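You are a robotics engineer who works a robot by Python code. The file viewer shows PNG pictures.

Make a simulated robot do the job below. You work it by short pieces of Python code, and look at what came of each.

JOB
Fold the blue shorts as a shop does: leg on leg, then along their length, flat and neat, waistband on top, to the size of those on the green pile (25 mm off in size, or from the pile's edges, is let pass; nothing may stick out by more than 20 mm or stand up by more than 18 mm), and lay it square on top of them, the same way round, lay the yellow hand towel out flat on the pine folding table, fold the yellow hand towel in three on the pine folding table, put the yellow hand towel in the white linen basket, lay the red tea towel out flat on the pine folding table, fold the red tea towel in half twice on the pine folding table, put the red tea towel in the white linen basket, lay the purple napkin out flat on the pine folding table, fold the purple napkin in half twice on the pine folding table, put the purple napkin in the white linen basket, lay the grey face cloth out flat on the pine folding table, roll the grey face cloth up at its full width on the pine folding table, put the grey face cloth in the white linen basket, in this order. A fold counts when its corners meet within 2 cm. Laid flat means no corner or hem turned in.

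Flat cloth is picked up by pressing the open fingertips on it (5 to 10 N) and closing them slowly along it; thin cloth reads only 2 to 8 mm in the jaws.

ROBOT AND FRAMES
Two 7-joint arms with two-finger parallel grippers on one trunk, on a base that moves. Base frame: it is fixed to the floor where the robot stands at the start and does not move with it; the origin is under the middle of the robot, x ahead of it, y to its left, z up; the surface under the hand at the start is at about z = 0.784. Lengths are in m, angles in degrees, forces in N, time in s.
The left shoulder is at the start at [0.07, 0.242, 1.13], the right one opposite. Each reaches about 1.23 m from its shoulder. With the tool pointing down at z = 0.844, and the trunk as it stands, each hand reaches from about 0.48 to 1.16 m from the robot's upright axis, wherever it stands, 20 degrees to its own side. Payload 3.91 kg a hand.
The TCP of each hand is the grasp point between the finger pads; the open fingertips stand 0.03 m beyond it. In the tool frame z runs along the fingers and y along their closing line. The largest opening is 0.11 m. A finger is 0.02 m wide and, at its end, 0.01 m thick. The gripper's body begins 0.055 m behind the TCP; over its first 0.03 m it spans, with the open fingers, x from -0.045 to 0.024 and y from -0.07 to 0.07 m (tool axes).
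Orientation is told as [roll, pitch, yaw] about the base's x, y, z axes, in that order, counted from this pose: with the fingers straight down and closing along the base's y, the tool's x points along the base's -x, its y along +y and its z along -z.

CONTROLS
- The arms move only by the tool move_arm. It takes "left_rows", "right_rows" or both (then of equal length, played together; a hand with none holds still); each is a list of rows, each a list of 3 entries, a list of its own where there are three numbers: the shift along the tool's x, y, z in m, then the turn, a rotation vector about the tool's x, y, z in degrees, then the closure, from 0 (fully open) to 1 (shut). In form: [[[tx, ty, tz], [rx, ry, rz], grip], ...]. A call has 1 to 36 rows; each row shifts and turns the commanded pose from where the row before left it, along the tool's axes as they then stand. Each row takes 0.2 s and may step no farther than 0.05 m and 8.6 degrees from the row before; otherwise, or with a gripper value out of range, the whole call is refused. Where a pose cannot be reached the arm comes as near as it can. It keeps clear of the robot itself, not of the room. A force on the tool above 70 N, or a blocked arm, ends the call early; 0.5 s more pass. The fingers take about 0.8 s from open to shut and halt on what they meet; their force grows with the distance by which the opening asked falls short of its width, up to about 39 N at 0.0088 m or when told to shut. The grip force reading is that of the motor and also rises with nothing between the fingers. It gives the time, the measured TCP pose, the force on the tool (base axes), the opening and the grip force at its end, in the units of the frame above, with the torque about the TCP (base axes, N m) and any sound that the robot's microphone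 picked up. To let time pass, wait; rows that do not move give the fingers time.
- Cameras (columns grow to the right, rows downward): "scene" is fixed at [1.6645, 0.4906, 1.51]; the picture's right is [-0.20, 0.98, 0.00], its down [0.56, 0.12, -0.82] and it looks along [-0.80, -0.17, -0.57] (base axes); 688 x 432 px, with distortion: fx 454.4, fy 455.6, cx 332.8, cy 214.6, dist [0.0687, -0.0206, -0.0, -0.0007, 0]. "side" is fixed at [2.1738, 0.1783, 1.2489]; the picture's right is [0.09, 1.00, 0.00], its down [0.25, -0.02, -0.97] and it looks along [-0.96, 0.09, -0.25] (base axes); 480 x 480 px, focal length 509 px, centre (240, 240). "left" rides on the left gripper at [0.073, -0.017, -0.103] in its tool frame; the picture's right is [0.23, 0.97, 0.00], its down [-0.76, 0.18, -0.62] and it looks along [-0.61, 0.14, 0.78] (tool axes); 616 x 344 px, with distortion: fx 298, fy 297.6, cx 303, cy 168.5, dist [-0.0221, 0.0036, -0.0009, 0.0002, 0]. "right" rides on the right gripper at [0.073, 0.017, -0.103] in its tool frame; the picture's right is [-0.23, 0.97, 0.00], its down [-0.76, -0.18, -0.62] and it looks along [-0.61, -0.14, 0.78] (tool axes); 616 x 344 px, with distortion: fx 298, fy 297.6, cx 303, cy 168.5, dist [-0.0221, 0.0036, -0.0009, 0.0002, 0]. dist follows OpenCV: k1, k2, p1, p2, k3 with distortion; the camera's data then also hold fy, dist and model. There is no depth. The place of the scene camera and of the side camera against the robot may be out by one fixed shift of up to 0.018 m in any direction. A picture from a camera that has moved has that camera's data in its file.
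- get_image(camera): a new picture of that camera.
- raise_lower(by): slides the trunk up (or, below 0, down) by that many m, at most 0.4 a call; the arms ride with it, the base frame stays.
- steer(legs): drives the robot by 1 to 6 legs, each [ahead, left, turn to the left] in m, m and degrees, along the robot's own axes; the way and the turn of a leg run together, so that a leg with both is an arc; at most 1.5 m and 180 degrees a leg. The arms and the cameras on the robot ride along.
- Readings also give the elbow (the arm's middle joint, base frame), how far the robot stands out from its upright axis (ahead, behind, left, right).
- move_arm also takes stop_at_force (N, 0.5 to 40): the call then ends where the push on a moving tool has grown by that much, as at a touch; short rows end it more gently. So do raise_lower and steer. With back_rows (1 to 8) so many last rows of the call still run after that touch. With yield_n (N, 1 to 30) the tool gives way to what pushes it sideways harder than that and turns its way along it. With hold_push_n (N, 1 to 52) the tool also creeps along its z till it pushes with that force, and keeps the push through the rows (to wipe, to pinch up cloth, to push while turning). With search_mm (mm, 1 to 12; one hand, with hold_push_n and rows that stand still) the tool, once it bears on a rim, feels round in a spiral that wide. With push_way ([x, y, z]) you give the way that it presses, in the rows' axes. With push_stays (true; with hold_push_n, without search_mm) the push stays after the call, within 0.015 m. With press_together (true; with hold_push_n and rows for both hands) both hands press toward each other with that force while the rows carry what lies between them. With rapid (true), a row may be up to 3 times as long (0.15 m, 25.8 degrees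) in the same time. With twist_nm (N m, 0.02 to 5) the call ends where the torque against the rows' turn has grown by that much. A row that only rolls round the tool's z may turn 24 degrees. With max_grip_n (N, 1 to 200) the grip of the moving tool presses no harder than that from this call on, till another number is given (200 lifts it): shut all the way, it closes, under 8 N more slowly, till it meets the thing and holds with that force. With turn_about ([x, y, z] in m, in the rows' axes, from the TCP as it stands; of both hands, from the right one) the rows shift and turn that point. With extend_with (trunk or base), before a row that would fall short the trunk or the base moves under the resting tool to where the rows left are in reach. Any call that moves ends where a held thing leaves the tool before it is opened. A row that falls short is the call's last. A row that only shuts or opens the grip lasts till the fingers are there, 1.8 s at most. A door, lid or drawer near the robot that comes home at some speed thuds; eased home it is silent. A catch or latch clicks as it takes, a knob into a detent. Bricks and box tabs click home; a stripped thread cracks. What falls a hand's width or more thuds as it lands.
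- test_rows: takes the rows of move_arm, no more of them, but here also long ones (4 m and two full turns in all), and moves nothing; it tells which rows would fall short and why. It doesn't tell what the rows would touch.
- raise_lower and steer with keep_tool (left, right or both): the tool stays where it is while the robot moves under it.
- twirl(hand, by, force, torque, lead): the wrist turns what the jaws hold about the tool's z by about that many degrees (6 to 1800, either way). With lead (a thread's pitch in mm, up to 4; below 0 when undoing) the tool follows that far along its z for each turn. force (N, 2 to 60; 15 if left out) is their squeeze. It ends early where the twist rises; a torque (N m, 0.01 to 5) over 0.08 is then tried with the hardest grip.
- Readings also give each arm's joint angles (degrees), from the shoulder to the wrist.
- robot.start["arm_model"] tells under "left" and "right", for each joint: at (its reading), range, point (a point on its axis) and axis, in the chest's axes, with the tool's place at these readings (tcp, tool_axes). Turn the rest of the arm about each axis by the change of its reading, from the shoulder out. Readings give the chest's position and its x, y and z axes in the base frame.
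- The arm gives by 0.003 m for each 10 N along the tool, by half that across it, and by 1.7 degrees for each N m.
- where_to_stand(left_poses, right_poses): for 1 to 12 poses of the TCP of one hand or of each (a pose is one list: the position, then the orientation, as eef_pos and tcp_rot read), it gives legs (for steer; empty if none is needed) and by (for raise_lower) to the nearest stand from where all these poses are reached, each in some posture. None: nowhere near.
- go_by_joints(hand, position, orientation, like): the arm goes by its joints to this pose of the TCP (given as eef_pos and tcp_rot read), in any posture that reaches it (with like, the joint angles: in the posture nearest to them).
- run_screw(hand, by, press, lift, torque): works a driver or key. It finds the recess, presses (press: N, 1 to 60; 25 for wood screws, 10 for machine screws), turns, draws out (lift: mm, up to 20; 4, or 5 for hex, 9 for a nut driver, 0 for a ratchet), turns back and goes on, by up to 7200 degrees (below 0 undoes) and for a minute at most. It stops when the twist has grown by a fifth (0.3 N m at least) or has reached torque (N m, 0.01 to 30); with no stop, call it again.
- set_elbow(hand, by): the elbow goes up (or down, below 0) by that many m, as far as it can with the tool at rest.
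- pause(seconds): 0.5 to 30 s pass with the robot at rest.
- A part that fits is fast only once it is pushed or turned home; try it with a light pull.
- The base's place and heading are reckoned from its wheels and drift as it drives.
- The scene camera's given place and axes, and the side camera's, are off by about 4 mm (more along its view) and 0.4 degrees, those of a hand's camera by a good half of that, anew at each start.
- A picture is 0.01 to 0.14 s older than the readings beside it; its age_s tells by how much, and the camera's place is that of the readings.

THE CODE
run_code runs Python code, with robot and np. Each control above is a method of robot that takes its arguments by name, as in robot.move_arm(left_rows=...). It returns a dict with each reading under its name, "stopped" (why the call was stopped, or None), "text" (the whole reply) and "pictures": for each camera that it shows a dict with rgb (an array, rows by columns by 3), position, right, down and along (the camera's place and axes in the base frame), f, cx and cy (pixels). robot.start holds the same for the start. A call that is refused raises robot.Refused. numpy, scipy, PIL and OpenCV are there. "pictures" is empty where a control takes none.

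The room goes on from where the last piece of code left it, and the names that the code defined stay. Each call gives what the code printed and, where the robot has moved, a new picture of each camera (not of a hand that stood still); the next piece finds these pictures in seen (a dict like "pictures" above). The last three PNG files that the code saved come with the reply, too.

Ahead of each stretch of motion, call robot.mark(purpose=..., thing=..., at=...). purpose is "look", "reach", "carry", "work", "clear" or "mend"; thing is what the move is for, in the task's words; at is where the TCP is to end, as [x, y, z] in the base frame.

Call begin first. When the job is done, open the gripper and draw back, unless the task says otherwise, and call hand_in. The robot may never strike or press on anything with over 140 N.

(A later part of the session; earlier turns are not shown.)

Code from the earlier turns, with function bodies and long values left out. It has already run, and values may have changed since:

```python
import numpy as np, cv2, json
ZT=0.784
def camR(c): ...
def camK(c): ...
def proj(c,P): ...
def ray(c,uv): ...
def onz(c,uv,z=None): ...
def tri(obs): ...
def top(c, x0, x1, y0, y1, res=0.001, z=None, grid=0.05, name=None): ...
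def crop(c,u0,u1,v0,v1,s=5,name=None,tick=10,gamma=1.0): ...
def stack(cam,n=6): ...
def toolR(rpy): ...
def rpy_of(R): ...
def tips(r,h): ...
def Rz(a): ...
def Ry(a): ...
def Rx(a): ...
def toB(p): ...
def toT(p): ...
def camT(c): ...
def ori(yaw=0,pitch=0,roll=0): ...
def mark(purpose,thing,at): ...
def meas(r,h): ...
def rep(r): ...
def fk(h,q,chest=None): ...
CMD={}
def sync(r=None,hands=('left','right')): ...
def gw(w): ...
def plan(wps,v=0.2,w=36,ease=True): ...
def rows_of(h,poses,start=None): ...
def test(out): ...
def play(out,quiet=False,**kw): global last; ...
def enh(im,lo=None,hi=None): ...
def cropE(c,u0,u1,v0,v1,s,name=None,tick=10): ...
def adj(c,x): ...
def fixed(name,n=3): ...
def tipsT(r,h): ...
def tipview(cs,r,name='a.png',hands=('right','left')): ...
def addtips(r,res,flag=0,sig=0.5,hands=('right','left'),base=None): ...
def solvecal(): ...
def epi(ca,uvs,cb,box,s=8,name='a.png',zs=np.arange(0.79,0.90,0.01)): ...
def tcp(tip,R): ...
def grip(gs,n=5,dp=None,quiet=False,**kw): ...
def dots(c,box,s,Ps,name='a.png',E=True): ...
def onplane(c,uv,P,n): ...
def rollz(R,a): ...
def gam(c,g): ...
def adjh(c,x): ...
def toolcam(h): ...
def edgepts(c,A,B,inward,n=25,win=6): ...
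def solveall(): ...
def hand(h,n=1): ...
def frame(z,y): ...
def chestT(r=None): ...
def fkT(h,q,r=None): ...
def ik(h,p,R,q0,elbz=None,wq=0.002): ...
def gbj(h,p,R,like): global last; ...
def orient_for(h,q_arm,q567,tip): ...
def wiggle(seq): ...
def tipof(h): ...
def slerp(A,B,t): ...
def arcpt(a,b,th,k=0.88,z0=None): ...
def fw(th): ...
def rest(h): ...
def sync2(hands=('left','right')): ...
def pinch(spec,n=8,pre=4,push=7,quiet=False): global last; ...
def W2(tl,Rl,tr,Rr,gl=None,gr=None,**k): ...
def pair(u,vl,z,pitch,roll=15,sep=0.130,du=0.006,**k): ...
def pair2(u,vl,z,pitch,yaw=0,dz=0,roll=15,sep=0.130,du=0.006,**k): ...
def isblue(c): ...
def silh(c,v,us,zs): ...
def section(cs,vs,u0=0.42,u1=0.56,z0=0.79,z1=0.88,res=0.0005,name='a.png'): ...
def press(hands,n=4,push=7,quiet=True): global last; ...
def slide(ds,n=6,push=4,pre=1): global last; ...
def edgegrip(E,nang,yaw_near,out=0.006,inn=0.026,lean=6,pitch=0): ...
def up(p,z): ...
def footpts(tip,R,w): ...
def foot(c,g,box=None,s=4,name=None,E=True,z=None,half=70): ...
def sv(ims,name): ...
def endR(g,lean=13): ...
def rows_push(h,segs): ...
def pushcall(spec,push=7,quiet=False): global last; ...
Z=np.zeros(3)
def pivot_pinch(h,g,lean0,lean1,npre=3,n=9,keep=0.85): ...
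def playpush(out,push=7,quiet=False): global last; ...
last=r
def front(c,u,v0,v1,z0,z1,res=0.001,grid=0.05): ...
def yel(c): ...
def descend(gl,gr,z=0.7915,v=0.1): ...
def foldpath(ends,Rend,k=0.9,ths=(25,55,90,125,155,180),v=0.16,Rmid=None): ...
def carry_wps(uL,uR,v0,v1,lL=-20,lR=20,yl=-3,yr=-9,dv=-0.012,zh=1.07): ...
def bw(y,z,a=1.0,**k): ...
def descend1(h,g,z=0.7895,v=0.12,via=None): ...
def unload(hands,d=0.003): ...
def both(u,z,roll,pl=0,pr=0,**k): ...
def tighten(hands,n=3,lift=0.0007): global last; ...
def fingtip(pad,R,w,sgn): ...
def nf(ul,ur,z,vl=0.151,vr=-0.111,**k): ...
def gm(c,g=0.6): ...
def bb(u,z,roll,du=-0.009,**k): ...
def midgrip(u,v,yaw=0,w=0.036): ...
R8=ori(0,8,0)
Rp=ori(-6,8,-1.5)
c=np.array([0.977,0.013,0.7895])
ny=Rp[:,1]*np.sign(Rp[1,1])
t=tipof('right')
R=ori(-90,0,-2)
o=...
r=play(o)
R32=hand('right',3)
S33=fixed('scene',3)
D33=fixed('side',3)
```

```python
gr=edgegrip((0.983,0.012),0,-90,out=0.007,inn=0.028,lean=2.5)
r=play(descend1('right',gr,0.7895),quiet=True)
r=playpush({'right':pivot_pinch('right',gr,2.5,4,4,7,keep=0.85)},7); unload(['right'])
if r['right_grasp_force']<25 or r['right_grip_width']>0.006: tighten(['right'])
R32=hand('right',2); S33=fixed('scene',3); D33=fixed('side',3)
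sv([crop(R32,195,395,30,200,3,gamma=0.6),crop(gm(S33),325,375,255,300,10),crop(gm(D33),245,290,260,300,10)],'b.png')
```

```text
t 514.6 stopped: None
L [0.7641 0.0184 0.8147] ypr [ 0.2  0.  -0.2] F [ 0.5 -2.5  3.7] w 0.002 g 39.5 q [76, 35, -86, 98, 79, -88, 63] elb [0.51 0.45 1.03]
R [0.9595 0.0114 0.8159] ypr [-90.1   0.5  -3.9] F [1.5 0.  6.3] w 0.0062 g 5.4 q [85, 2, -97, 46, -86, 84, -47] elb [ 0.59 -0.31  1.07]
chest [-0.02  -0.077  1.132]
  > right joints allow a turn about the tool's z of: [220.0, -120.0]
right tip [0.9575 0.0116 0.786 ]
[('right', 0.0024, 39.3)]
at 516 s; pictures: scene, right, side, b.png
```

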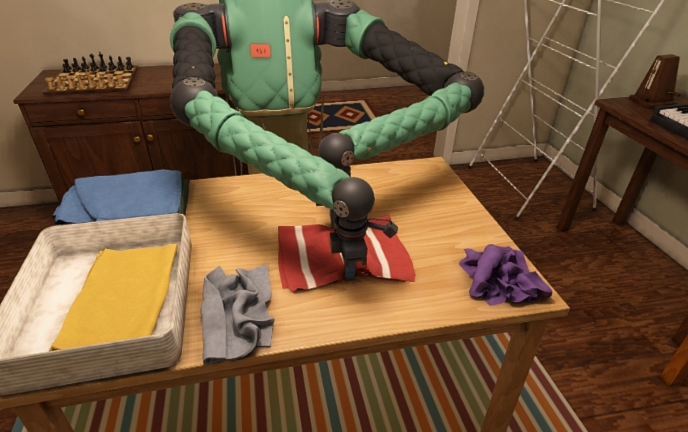

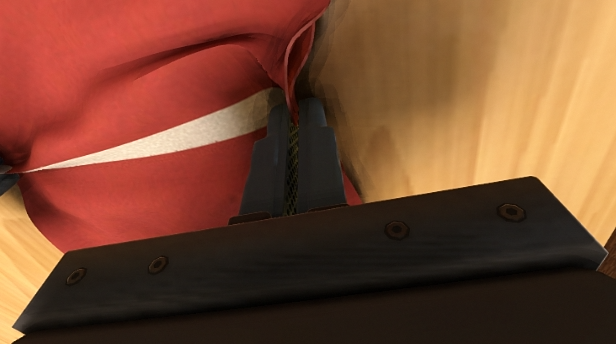

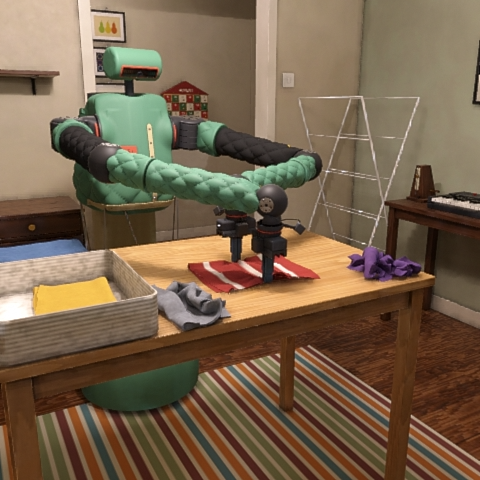

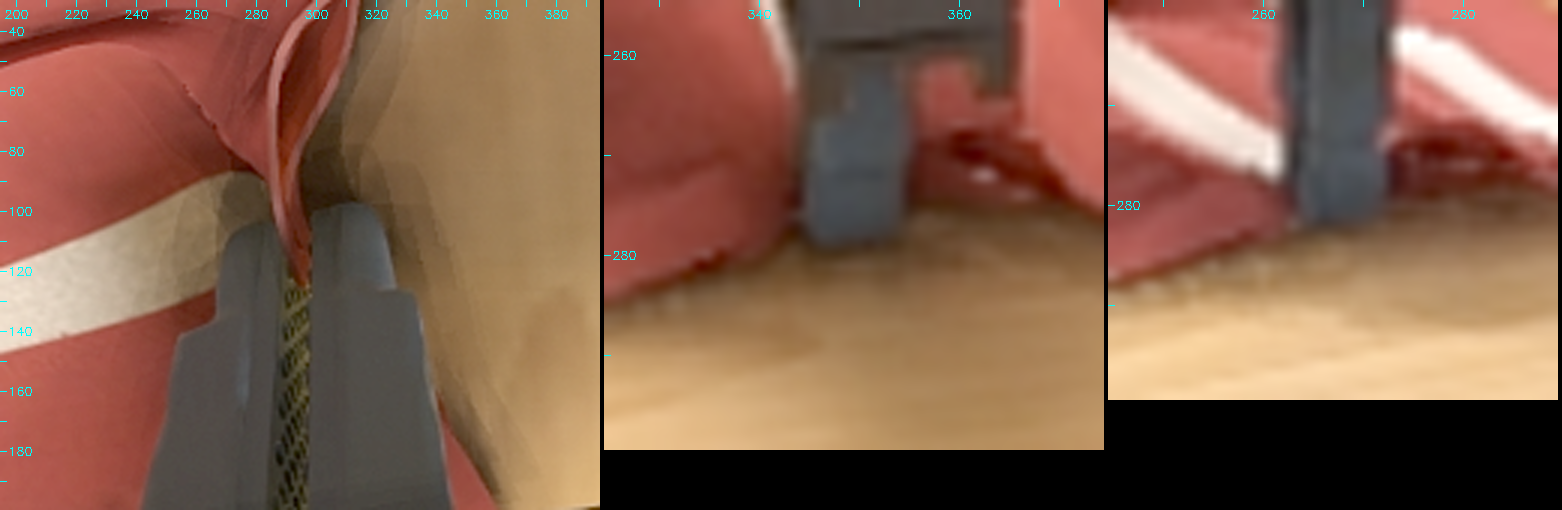

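```python
mark('work','red tea towel',(0.70,0.11,1.0))
Rl=ori(0,0,0); Rr=ori(-90,0,-6)
o=plan([W2((0.755,0.025,0.86),Rl,(0.950,0.022,0.86),Rr,1.0,1.0),W2((0.725,0.06,0.95),Rl,(0.921,0.06,0.95),Rr),W2((0.69,0.12,0.975),Rl,(0.887,0.12,0.975),Rr)],v=0.14)
t=test(o); print(t)
if 'every row' in t:
    r=play(o); sync2(); S34=fixed('scene',2); D34=fixed('side',2)
    sv([crop(gm(S34),320,440,130,270,5),crop(gm(D34),220,330,160,290,5)],'a.png')
```

```text
every row is in reach
t 518.4 stopped: None
L [0.6896 0.1184 1.004 ] ypr [ 0.3  0.  -0.2] F [-0.4 -0.2  0.8] w 0.002 g 39.0 q [85, 48, -78, 112, 90, -100, 64] elb [0.44 0.54 1.11]
R [0.8894 0.1242 1.0056] ypr [-90.2  -0.4  -5.8] F [ 0.  -0.2 -0.7] w 0.0024 g 39.0 q [95, -2, -92, 52, -80, 95, -35] elb [ 0.59 -0.26  1.17]
chest [-0.02  -0.074  1.134]
  > left joints allow a turn about the tool's z of: [230.0, -100.0]
  > right joints allow a turn about the tool's z of: [210.0, -130.0]
  ! off right [-0.0007  0.0042  0.0008] 0.5
at 519 s; pictures: scene, right, left, side, a.png
```

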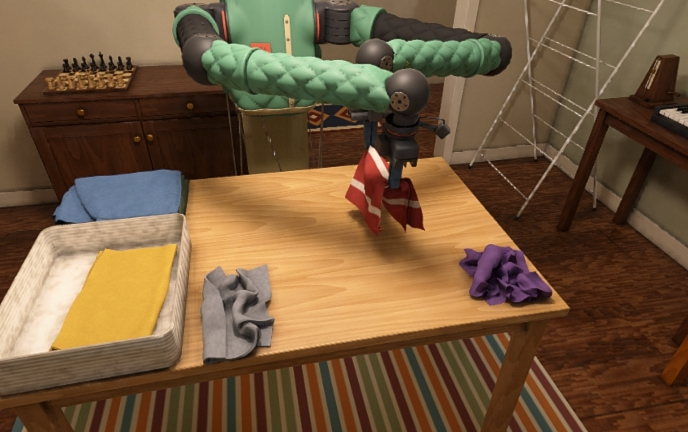

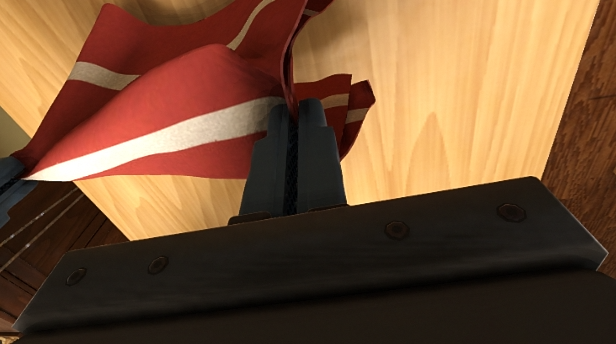

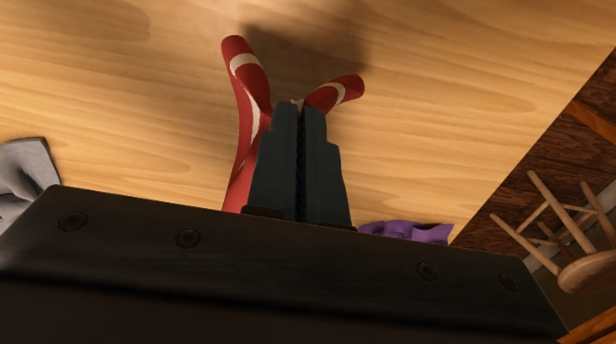

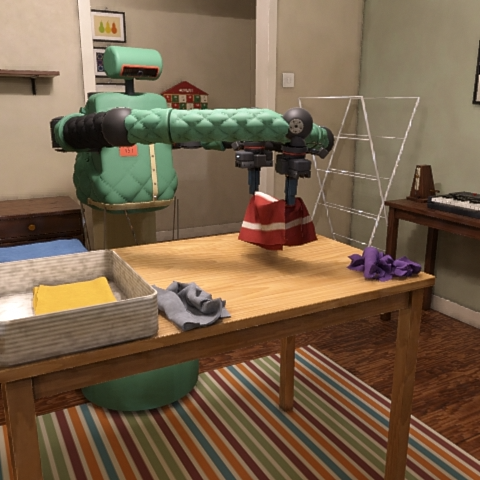

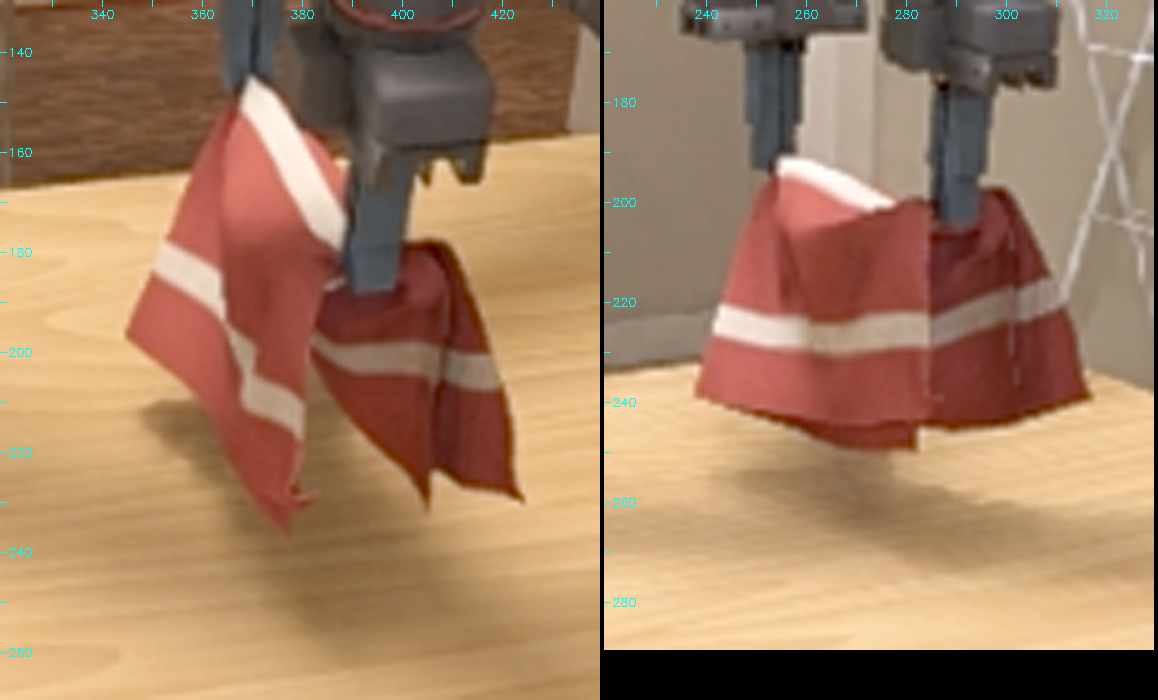

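```python
def bb(u,y,z,a,sep=0.202,**k): return W2((u,y,z),ori(0,0,a),(u+sep,y,z),ori(-90,a,-8),**k)
o=plan([bb(0.63,0.125,0.965,0),bb(0.61,0.085,0.925,5),bb(0.61,0.01,0.88,15),bb(0.61,-0.07,0.84,25),bb(0.61,-0.14,0.815,32),bb(0.61,-0.195,0.801,35,v=0.08)],v=0.14)
t=test(o); print(t)
if 'every row' in t:
    mark('work','red tea towel',(0.61,-0.21,0.825))
    r=play(o); sync2(); S34=fixed('scene',2); D34=fixed('side',2)
    sv([top(S34,0.55,0.9,-0.28,0.05,0.0007,ZT+0.004,0.05),crop(gm(D34),130,260,210,290,5)],'a.png')
```

```text
every row is in reach
t 524.3 stopped: None
L [ 0.6108 -0.2107  0.825 ] ypr [-0.1  0.1 35.2] F [-0.1 -0.6  0.2] w 0.002 g 38.7 q [96, 1, -114, 96, 96, -101, 92] elb [0.59 0.14 1.17]
R [ 0.8168 -0.2131  0.8227] ypr [-90.   35.   -8.4] F [-0.6 -0.3  0.6] w 0.0024 g 39.2 q [73, 41, -80, 86, -70, 71, -54] elb [ 0.47 -0.64  1.  ]
chest [-0.021 -0.08   1.129]
  > left joints allow a turn about the tool's z of: [260.0, -80.0]
  > right joints allow a turn about the tool's z of: [260.0, -120.0]
  ! off right [ 0.0006 -0.001  -0.0026] 0.4
at 524 s; pictures: scene, right, left, side, a.png
```

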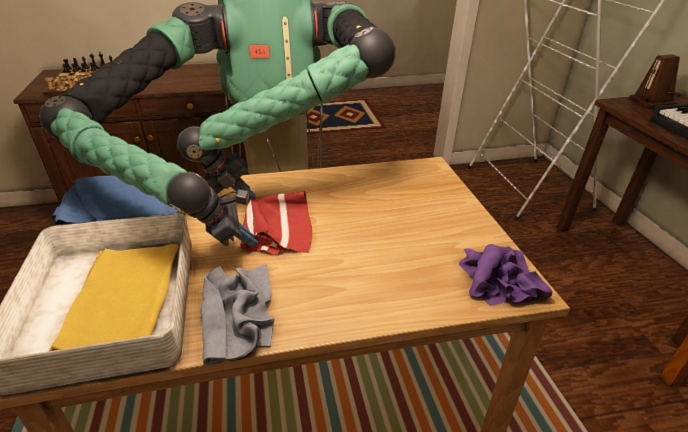

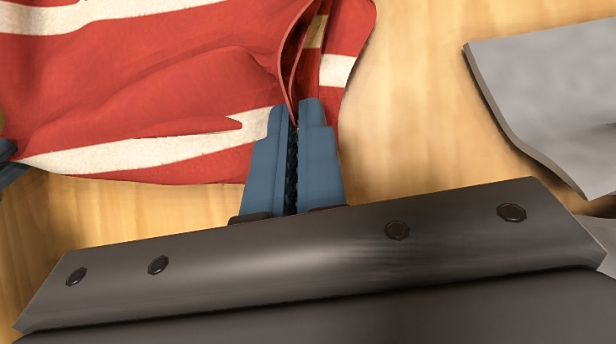

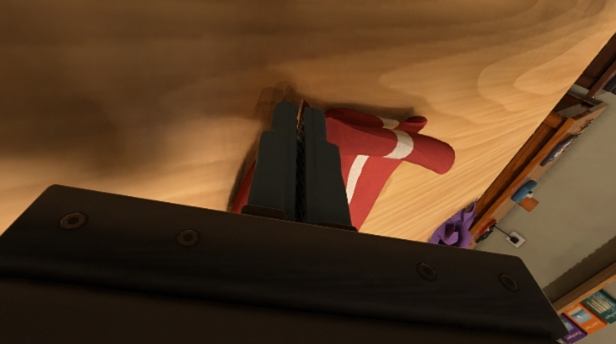

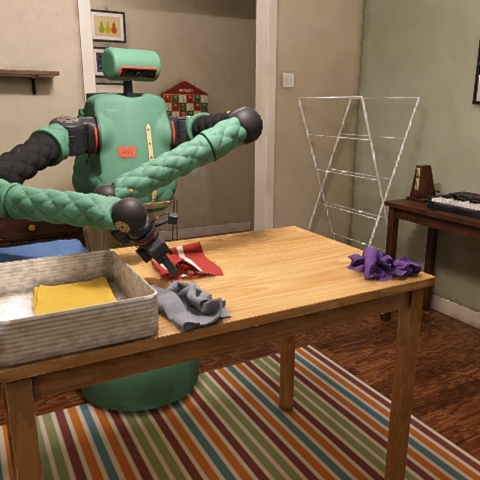

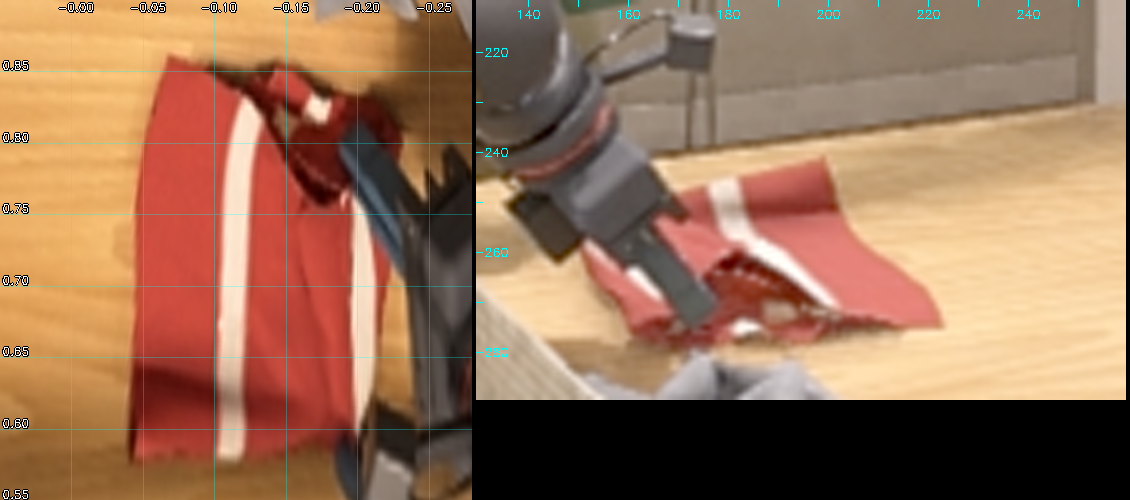

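```python
def bb(u,y,z,a,sep=0.2,**k): return W2((u,y,z),ori(0,0,a),(u+sep,y,z),ori(-90,a,-6),**k)
mark('mend','red tea towel',(0.61,0.0,0.87))
o=plan([bb(0.61,-0.14,0.87,18),bb(0.61,-0.04,0.95,0),bb(0.61,0.0,0.955,0),bb(0.61,0.0,0.91,0,v=0.08)],v=0.15)
r=play(o); sync2(); S34=fixed('scene',2); D34=fixed('side',2)
sv([crop(gm(S34),270,390,150,270,5),crop(gm(D34),170,290,180,290,5)],'a.png')
```

```text
t 528.2 stopped: None
L [6.130e-01 5.000e-04 9.398e-01] ypr [-0.3 -0.1  0.1] F [-0.4 -0.1 -0.2] w 0.002 g 38.4 q [99, 39, -101, 120, 94, -82, 79] elb [0.49 0.48 1.19]
R [ 0.8112 -0.0034  0.939 ] ypr [-89.8   0.2  -5.8] F [-0.3  0.1  0.3] w 0.0025 g 39.6 q [91, 16, -92, 80, -84, 91, -26] elb [ 0.58 -0.44  1.14]
chest [-0.021 -0.078  1.132]
  > left joints allow a turn about the tool's z of: [250.0, -90.0]
  > right joints allow a turn about the tool's z of: [200.0, -140.0]
  ! off left [ 0.003   0.0005 -0.0002] 0.3
  ! off right [-0.0019 -0.0034 -0.0008] 0.3
at 529 s; pictures: scene, right, left, side, a.png
```

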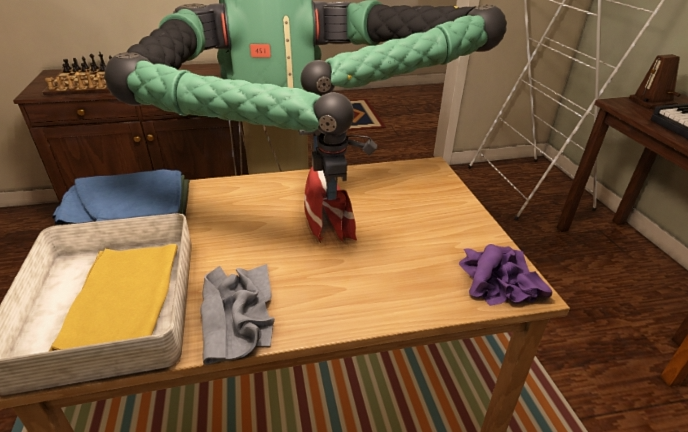

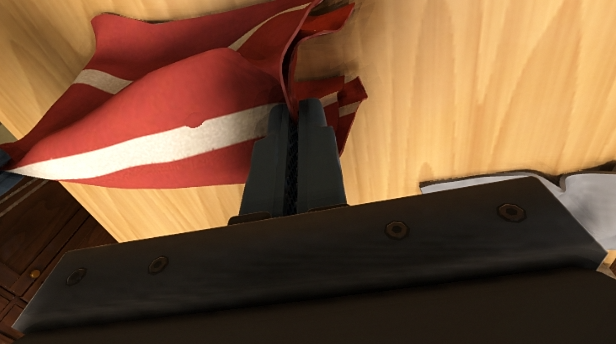

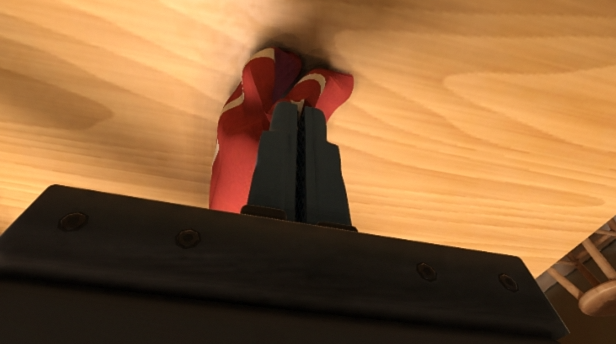

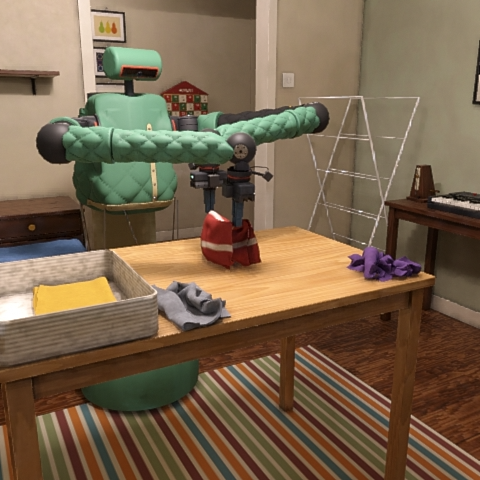

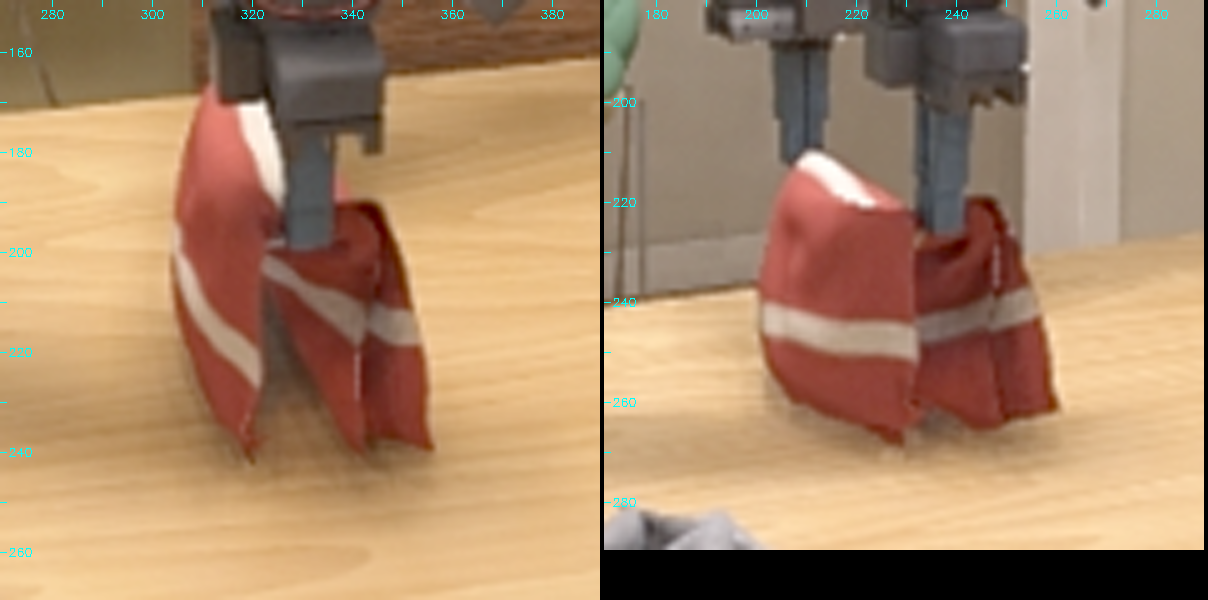

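```python
def bb(y,z,a,ar,dz=0,sep=0.201,u=0.61,**k): return W2((u,y,z),ori(0,0,a),(u+sep,y,z+dz),ori(-90,ar,-6),**k)
o1=plan([bb(0.05,0.955,0,8),bb(0.18,0.98,0,25),bb(0.29,0.975,0,42)],v=0.17)
wp2=[bb(0.265,0.93,8,52,0.005),bb(0.19,0.88,18,62,0.01),bb(0.11,0.84,26,68,0.012),bb(0.04,0.815,32,70,0.015),bb(-0.01,0.802,35,70,0.016,v=0.08)]
t=test(plan([bb(0.05,0.955,0,8),bb(0.18,0.98,0,25),bb(0.29,0.975,0,42)]+wp2)); print(t)
if 'every row' in t:
    mark('mend','red tea towel',(0.61,-0.025,0.825))
    r=play(o1)
    if toT(r['right_elbow'])[2]>0.99: r=play(plan(wp2[:3],v=0.14))
```

```text
every row is in reach
t 531.4 stopped: None
L [0.6119 0.289  1.004 ] ypr [0.1 0.3 0.2] F [ 0.2 -0.2  0.3] w 0.002 g 38.5 q [104, 68, -99, 121, 96, -91, 52] elb [0.28 0.65 1.19]
R [0.8145 0.2729 0.9998] ypr [-90.2  42.2  -6.3] F [-0.2  0.5  0.1] w 0.0025 g 38.9 q [82, 0, -76, 66, -78, 65, -32] elb [ 0.59 -0.29  1.06]
chest [-0.022 -0.074  1.133]
  > left joints allow a turn about the tool's z of: [220.0, -120.0]
  > right joints allow a turn about the tool's z of: [210.0, -140.0]
  ! off right [0.0004 0.0029 0.0026] 0.3
t 534.3 stopped: stopped in row 10 (right hand): the arm was blocked; the commanded pose is now the measured one
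L [0.6094 0.1034 0.864 ] ypr [ 0.  -0.3 25.2] F [ 2.8 -0.3  1.1] w 0.002 g 38.4 q [96, 38, -110, 118, 83, -99, 79] elb [0.5  0.47 1.17]
R [0.8178 0.0889 0.8856] ypr [-86.7  67.7  -2.6] F [-0.2  0.9  2.7] w 0.0027 g 39.0 q [59, 18, -62, 78, -67, 55, -59] elb [ 0.51 -0.46  0.88]
chest [-0.037 -0.065  1.133]
  > left joints allow a turn about the tool's z of: [250.0, -90.0]
  > right joints allow a turn about the tool's z of: [300.0, -120.0]
  > the right forearm leant on something, up to 272 N
  > stops so far: 1
  > stopped in row 10 (right hand): the arm was blocked; the commanded pose is now the measured one
at 535 s; pictures: scene, right, left, side
```

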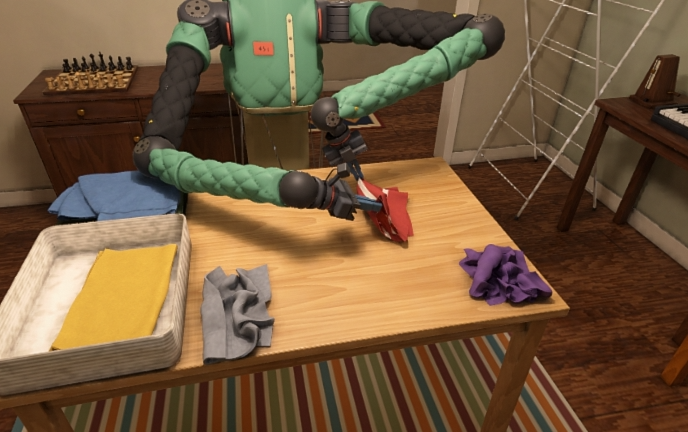

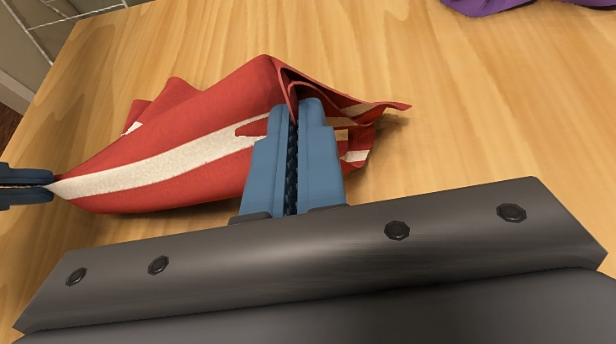

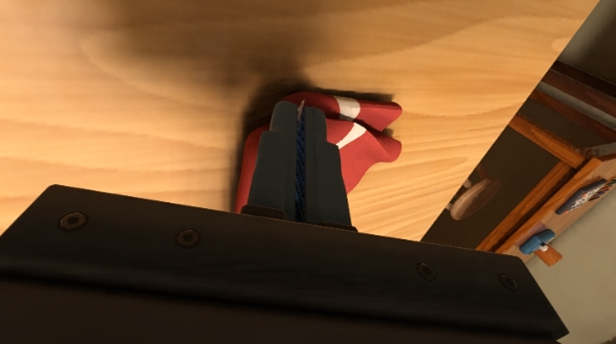

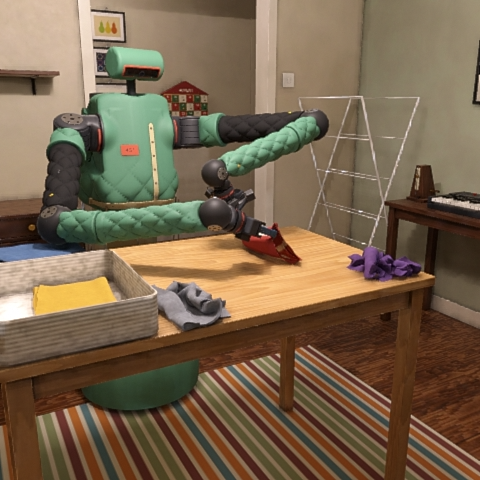

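```python
print(last['text'][:1500])
robot.mark(purpose='mend',thing='blue shorts',at=[float(x) for x in (np.array(last['right_eef_pos'])+[0,0,0.09]).round(3)])
r=robot.raise_lower(by=0.09); last=r; rep(r); sync(r)
CMD['left'][2]=CMD['right'][2]=1.0
```

```text
time: 534.3
left_eef_pos: [0.5274, 0.3223, 0.864]
left_tcp_rot: [25.2, -0.3, 21.8]
left_ft_force: [2.7, 0.8, 1.1]
left_ft_torque: [0.04, -0.07, -0.05]
left_grip_width: 0.002
left_grasp_force: 38.4
left_joint angles: [96.4, 38.3, -110.2, 117.7, 82.8, -98.9, 79.1]
left_elbow: [0.287, 0.6247, 1.1667]
right_eef_pos: [0.7263, 0.3862, 0.8856]
right_tcp_rot: [-2.6, 67.7, -64.9]
right_ft_force: [-0.5, 0.8, 2.7]
right_ft_torque: [-0.11, 0.02, 0.08]
right_grip_width: 0.0027
right_grasp_force: 39.0
right_joint angles: [59.3, 18.2, -62.1, 78.4, -66.8, 54.7, -58.7]
right_elbow: [0.6461, -0.2357, 0.8803]
left joints allow a turn about the tool's z of: [250.0, -90.0]
right joints allow a turn about the tool's z of: [300.0, -120.0]
the right forearm leant on something, up to 272 N
trunk travel left (down, up): [-0.578, 0.362]
robot x, y, heading: [0.0157, -0.0782, 21.6]
stands out: [0.924, 0.273, 0.653, 0.468]
chest position: [-0.0104, -0.0738, 1.1328]
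chest axes: [[0.9282, 0.3717, 0.0184], [-0.3715, 0.9284, -0.0119], [-0.0215, 0.0042, 0.9998]]
stops so far: 1
stopped in row 10 (right hand): the arm was blocked; the commanded pose is now the measured one
t 535.8 stopped: the arm was blocked (right forearm on something outside, ahead, 0.81 m up); the commanded pose is now the measured one
L [0.6087 0.1052 0.8646] ypr [ 0.1 -0.2 25.2] F [3.4 0.1 0.3] w 0.002 g 38.8 q [97, 38, -110, 118, 83, -99, 79] elb [0.5  0.48 1.17]
R [0.8188 0.0928 0.8858] ypr [-86.6  67.7  -3. ] F [-1.7 -0.7 -0.1] w 0.0027 g 38.2 q [60, 18, -62, 79, -67, 55, -58] elb [ 0.52 -0.45  0.88]
chest [-0.033 -0.066  1.131]
  > the right forearm leant on something, up to 259 N
  > stops so far: 2
  > stopped: the arm was blocked (right forearm on something outside, ahead, 0.81 m up); the commanded pose is now the measured one
at 536 s; pictures: scene, side
```

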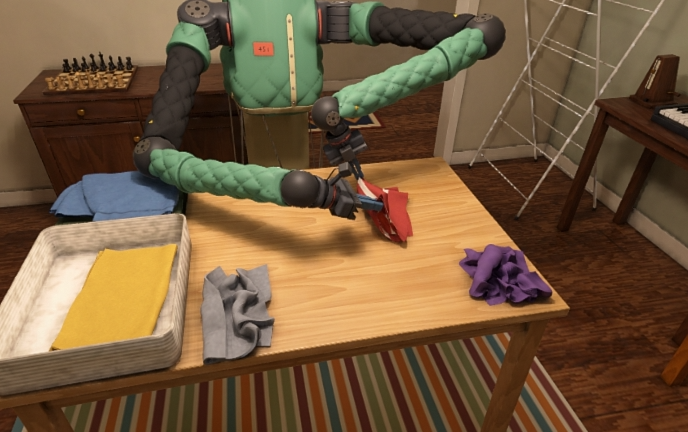

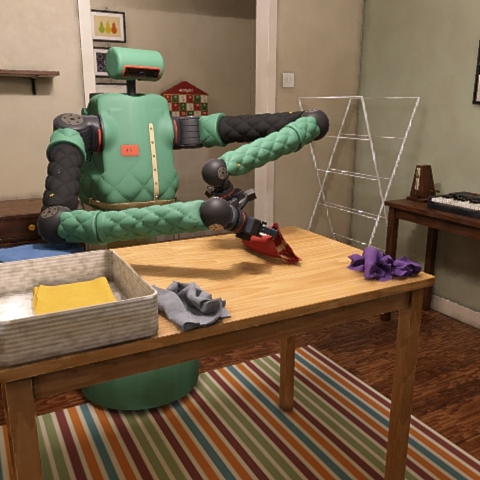

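```python
o=plan([bb(0.15,0.885,20,58,0.02),bb(0.20,0.925,12,48,0.01)],v=0.12,w=25)
r=play(o); print(r['text'][-500:])
```

```text
t 542.8 stopped: None
L [0.6111 0.1926 0.9534] ypr [ 0.1  0.  12.2] F [ 1.5 -0.3  0.8] w 0.002 g 38.6 q [102, 55, -103, 123, 89, -95, 66] elb [0.38 0.59 1.19]
R [0.8135 0.1791 0.947 ] ypr [-90.4  48.3  -6.4] F [0.3 0.5 0.2] w 0.0025 g 38.4 q [75, 11, -73, 77, -77, 61, -36] elb [ 0.58 -0.39  1.  ]
chest [-0.02  -0.074  1.131]
  > left joints allow a turn about the tool's z of: [230.0, -100.0]
  > right joints allow a turn about the tool's z of: [270.0, -130.0]
  > the right forearm leant on something, up to 236 N
  > stops so far: 2
  ! off right [-0.0006  0.0013 -0.008 ] 0.4
8]
right_elbow: [0.6794, -0.1432, 0.9988]
left joints allow a turn about the tool's z of: [230.0, -100.0]
right joints allow a turn about the tool's z of: [270.0, -130.0]
the right forearm leant on something, up to 236 N
trunk travel left (down, up): [-0.574, 0.366]
robot x, y, heading: [0.0153, -0.0782, 22.0]
stands out: [0.918, 0.271, 0.754, 0.399]
chest position: [0.0087, -0.0767, 1.1307]
chest axes: [[0.9274, 0.374, 0.0041], [-0.3739, 0.9274, -0.0021], [-0.0046, 0.0004, 1.0]]
stops so far: 2
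at 543 s; pictures: scene, right, left, side
```

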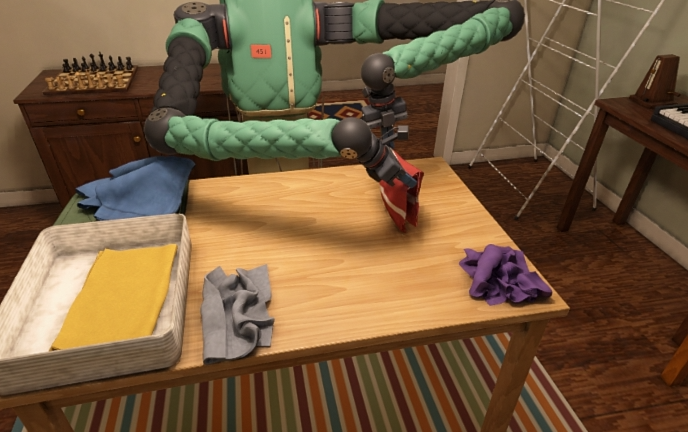

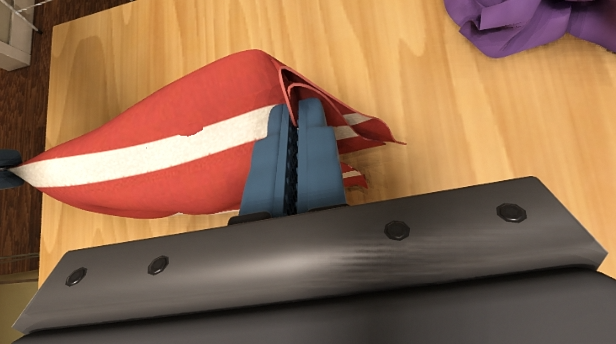

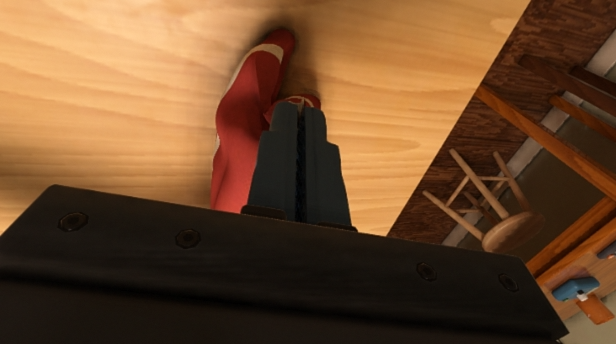

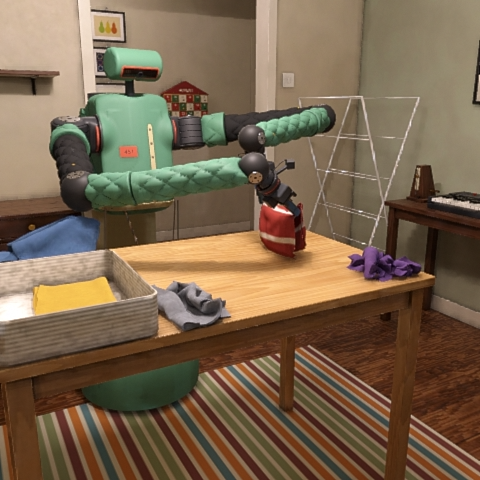

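```python
sync2(); S35=fixed('scene',4); D35=fixed('side',4)
sv([crop(gm(S35,0.7),40,230,90,240,4),crop(gm(D35,0.7),0,140,160,290,5)],'a.png')
```

```text
at 543 s; pictures: a.png
```

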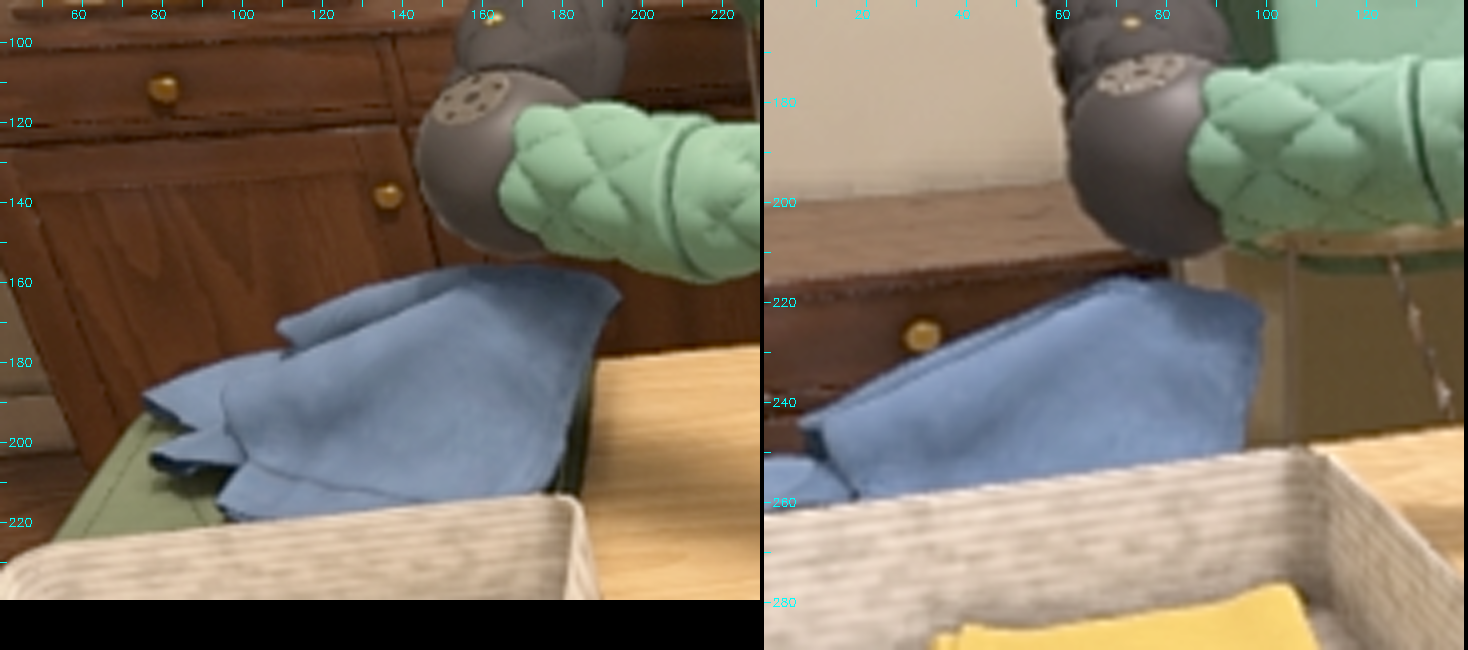

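```python
def shift(d,v=0.08,quiet=False,**kw):
    o=plan([{h:(CMD[h][0]+np.array(d),None,None) for h in('left','right')}],v=v); return play(o,quiet=quiet,**kw)
mark('mend','blue shorts',(0.90,0.11,0.96))
r=shift((0.05,-0.035,0.005))
e=toT(r['right_elbow'])
if e[2]>0.975: r=shift((0.045,-0.04,0.0))
S35=fixed('scene',2); D35=fixed('side',2)
sv([crop(gm(S35,0.7),40,230,90,240,3),crop(gm(D35,0.7),0,140,160,290,4)],'a.png')
```

```text
t 545.2 stopped: None
L [0.6621 0.1571 0.9578] ypr [ 0.1  0.  12.2] F [0.5 0.2 0. ] w 0.002 g 39.4 q [102, 49, -103, 116, 90, -94, 66] elb [0.43 0.55 1.2 ]
R [0.8658 0.1431 0.9521] ypr [-90.4  48.3  -6.4] F [-0.4 -0.6  0.2] w 0.0025 g 39.6 q [75, 11, -71, 70, -74, 64, -42] elb [ 0.58 -0.39  1.  ]
chest [-0.019 -0.076  1.13 ]
  > left joints allow a turn about the tool's z of: [230.0, -100.0]
  > right joints allow a turn about the tool's z of: [260.0, -130.0]
  > stops so far: 2
  ! off left [ 0.0028 -0.0012 -0.0021] 0.1
t 547.4 stopped: None
L [0.7066 0.1184 0.9603] ypr [-0.1  0.  12.1] F [ 0.   0.9 -0.2] w 0.002 g 38.7 q [101, 43, -102, 109, 91, -94, 65] elb [0.47 0.51 1.2 ]
R [0.9095 0.104  0.9506] ypr [-90.5  47.8  -6.5] F [0.6 0.2 0. ] w 0.0025 g 38.9 q [76, 11, -70, 64, -72, 68, -48] elb [ 0.58 -0.39  1.01]
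chest [-0.018 -0.076  1.127]
  > left joints allow a turn about the tool's z of: [230.0, -100.0]
  > right joints allow a turn about the tool's z of: [230.0, -120.0]
  > stops so far: 2
at 549 s; pictures: scene, right, left, side, a.png
```

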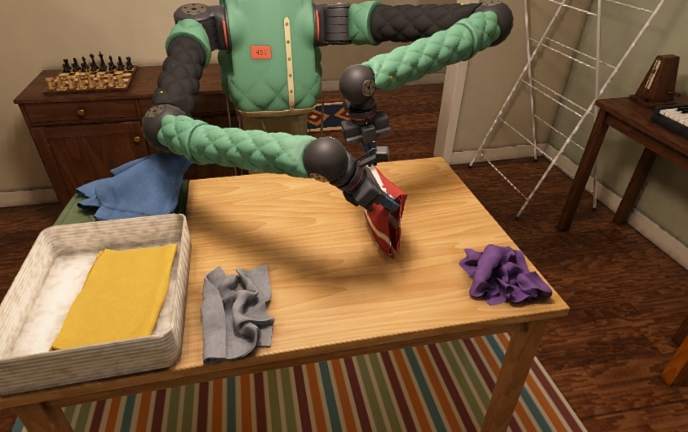

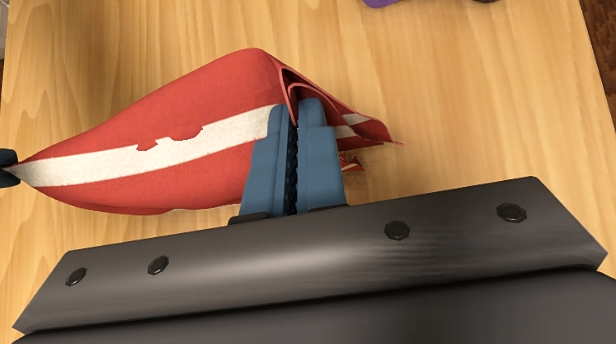

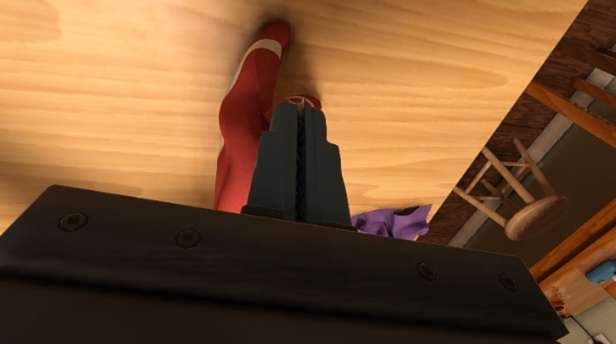

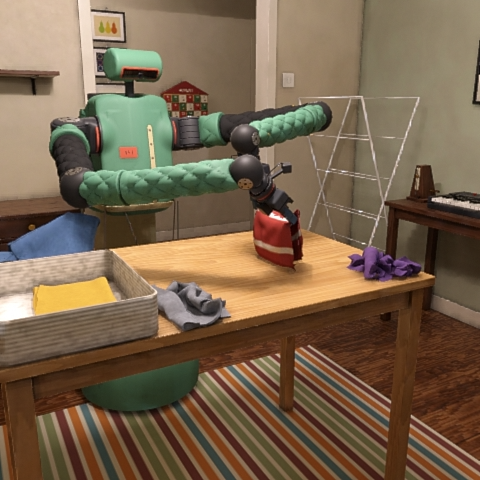

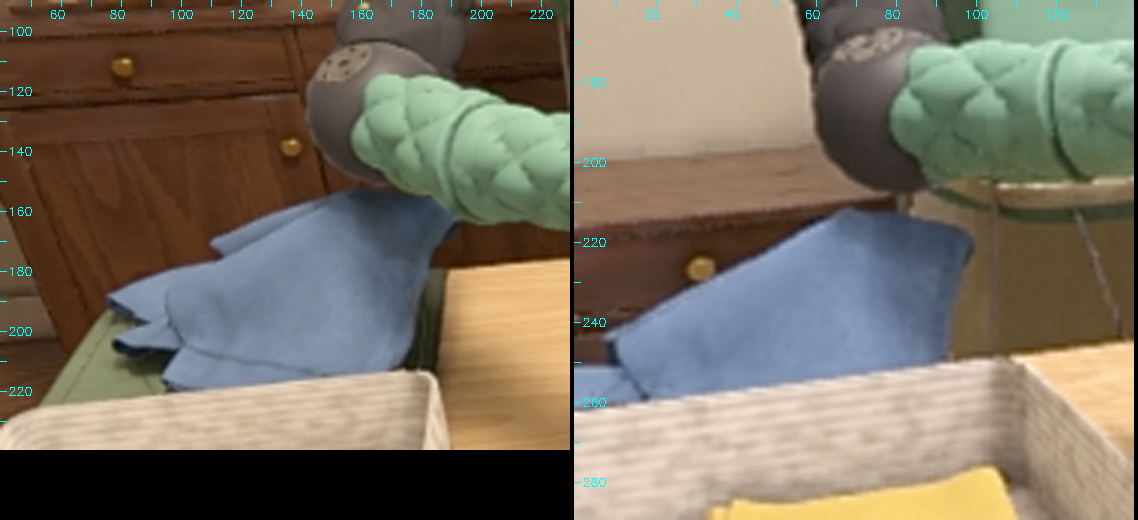

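```python
def bb(y,z,a,ar,u=0.695,sep=0.201,**k): return W2((u,y,z),ori(0,0,a),(u+sep,y,z),ori(-90,ar,-6),**k)
mark('mend','red tea towel',(0.695,-0.09,0.827))
for wp in [bb(0.095,0.90,14,43),bb(0.055,0.87,20,39),bb(0.01,0.842,26,36),bb(-0.035,0.818,30,34),bb(-0.075,0.803,33,33)]:
    r=play(plan([wp],v=0.1),quiet=True); e=toT(r['right_elbow']); print(e.round(3),r['stopped'])
    if e[2]<0.975 or r['stopped']: break
sync2(); S35=fixed('scene',2); D35=fixed('side',2)
sv([crop(gm(S35,0.7),40,230,90,240,3),crop(gm(D35,0.7),0,140,160,290,4)],'a.png')
```

```text
[ 0.575 -0.414  1.005] None
[ 0.572 -0.433  1.004] None
  ! off left [ 0.003   0.0001 -0.0002] 0.4
  ! off right [ 0.     -0.001   0.0029] 0.3
[ 0.561 -0.463  0.998] None
[ 0.551 -0.492  0.989] None
  ! off left [ 0.0016 -0.0027 -0.0009] 0.2
[ 0.541 -0.517  0.988] None
at 556 s; pictures: scene, right, left, side, a.png
```

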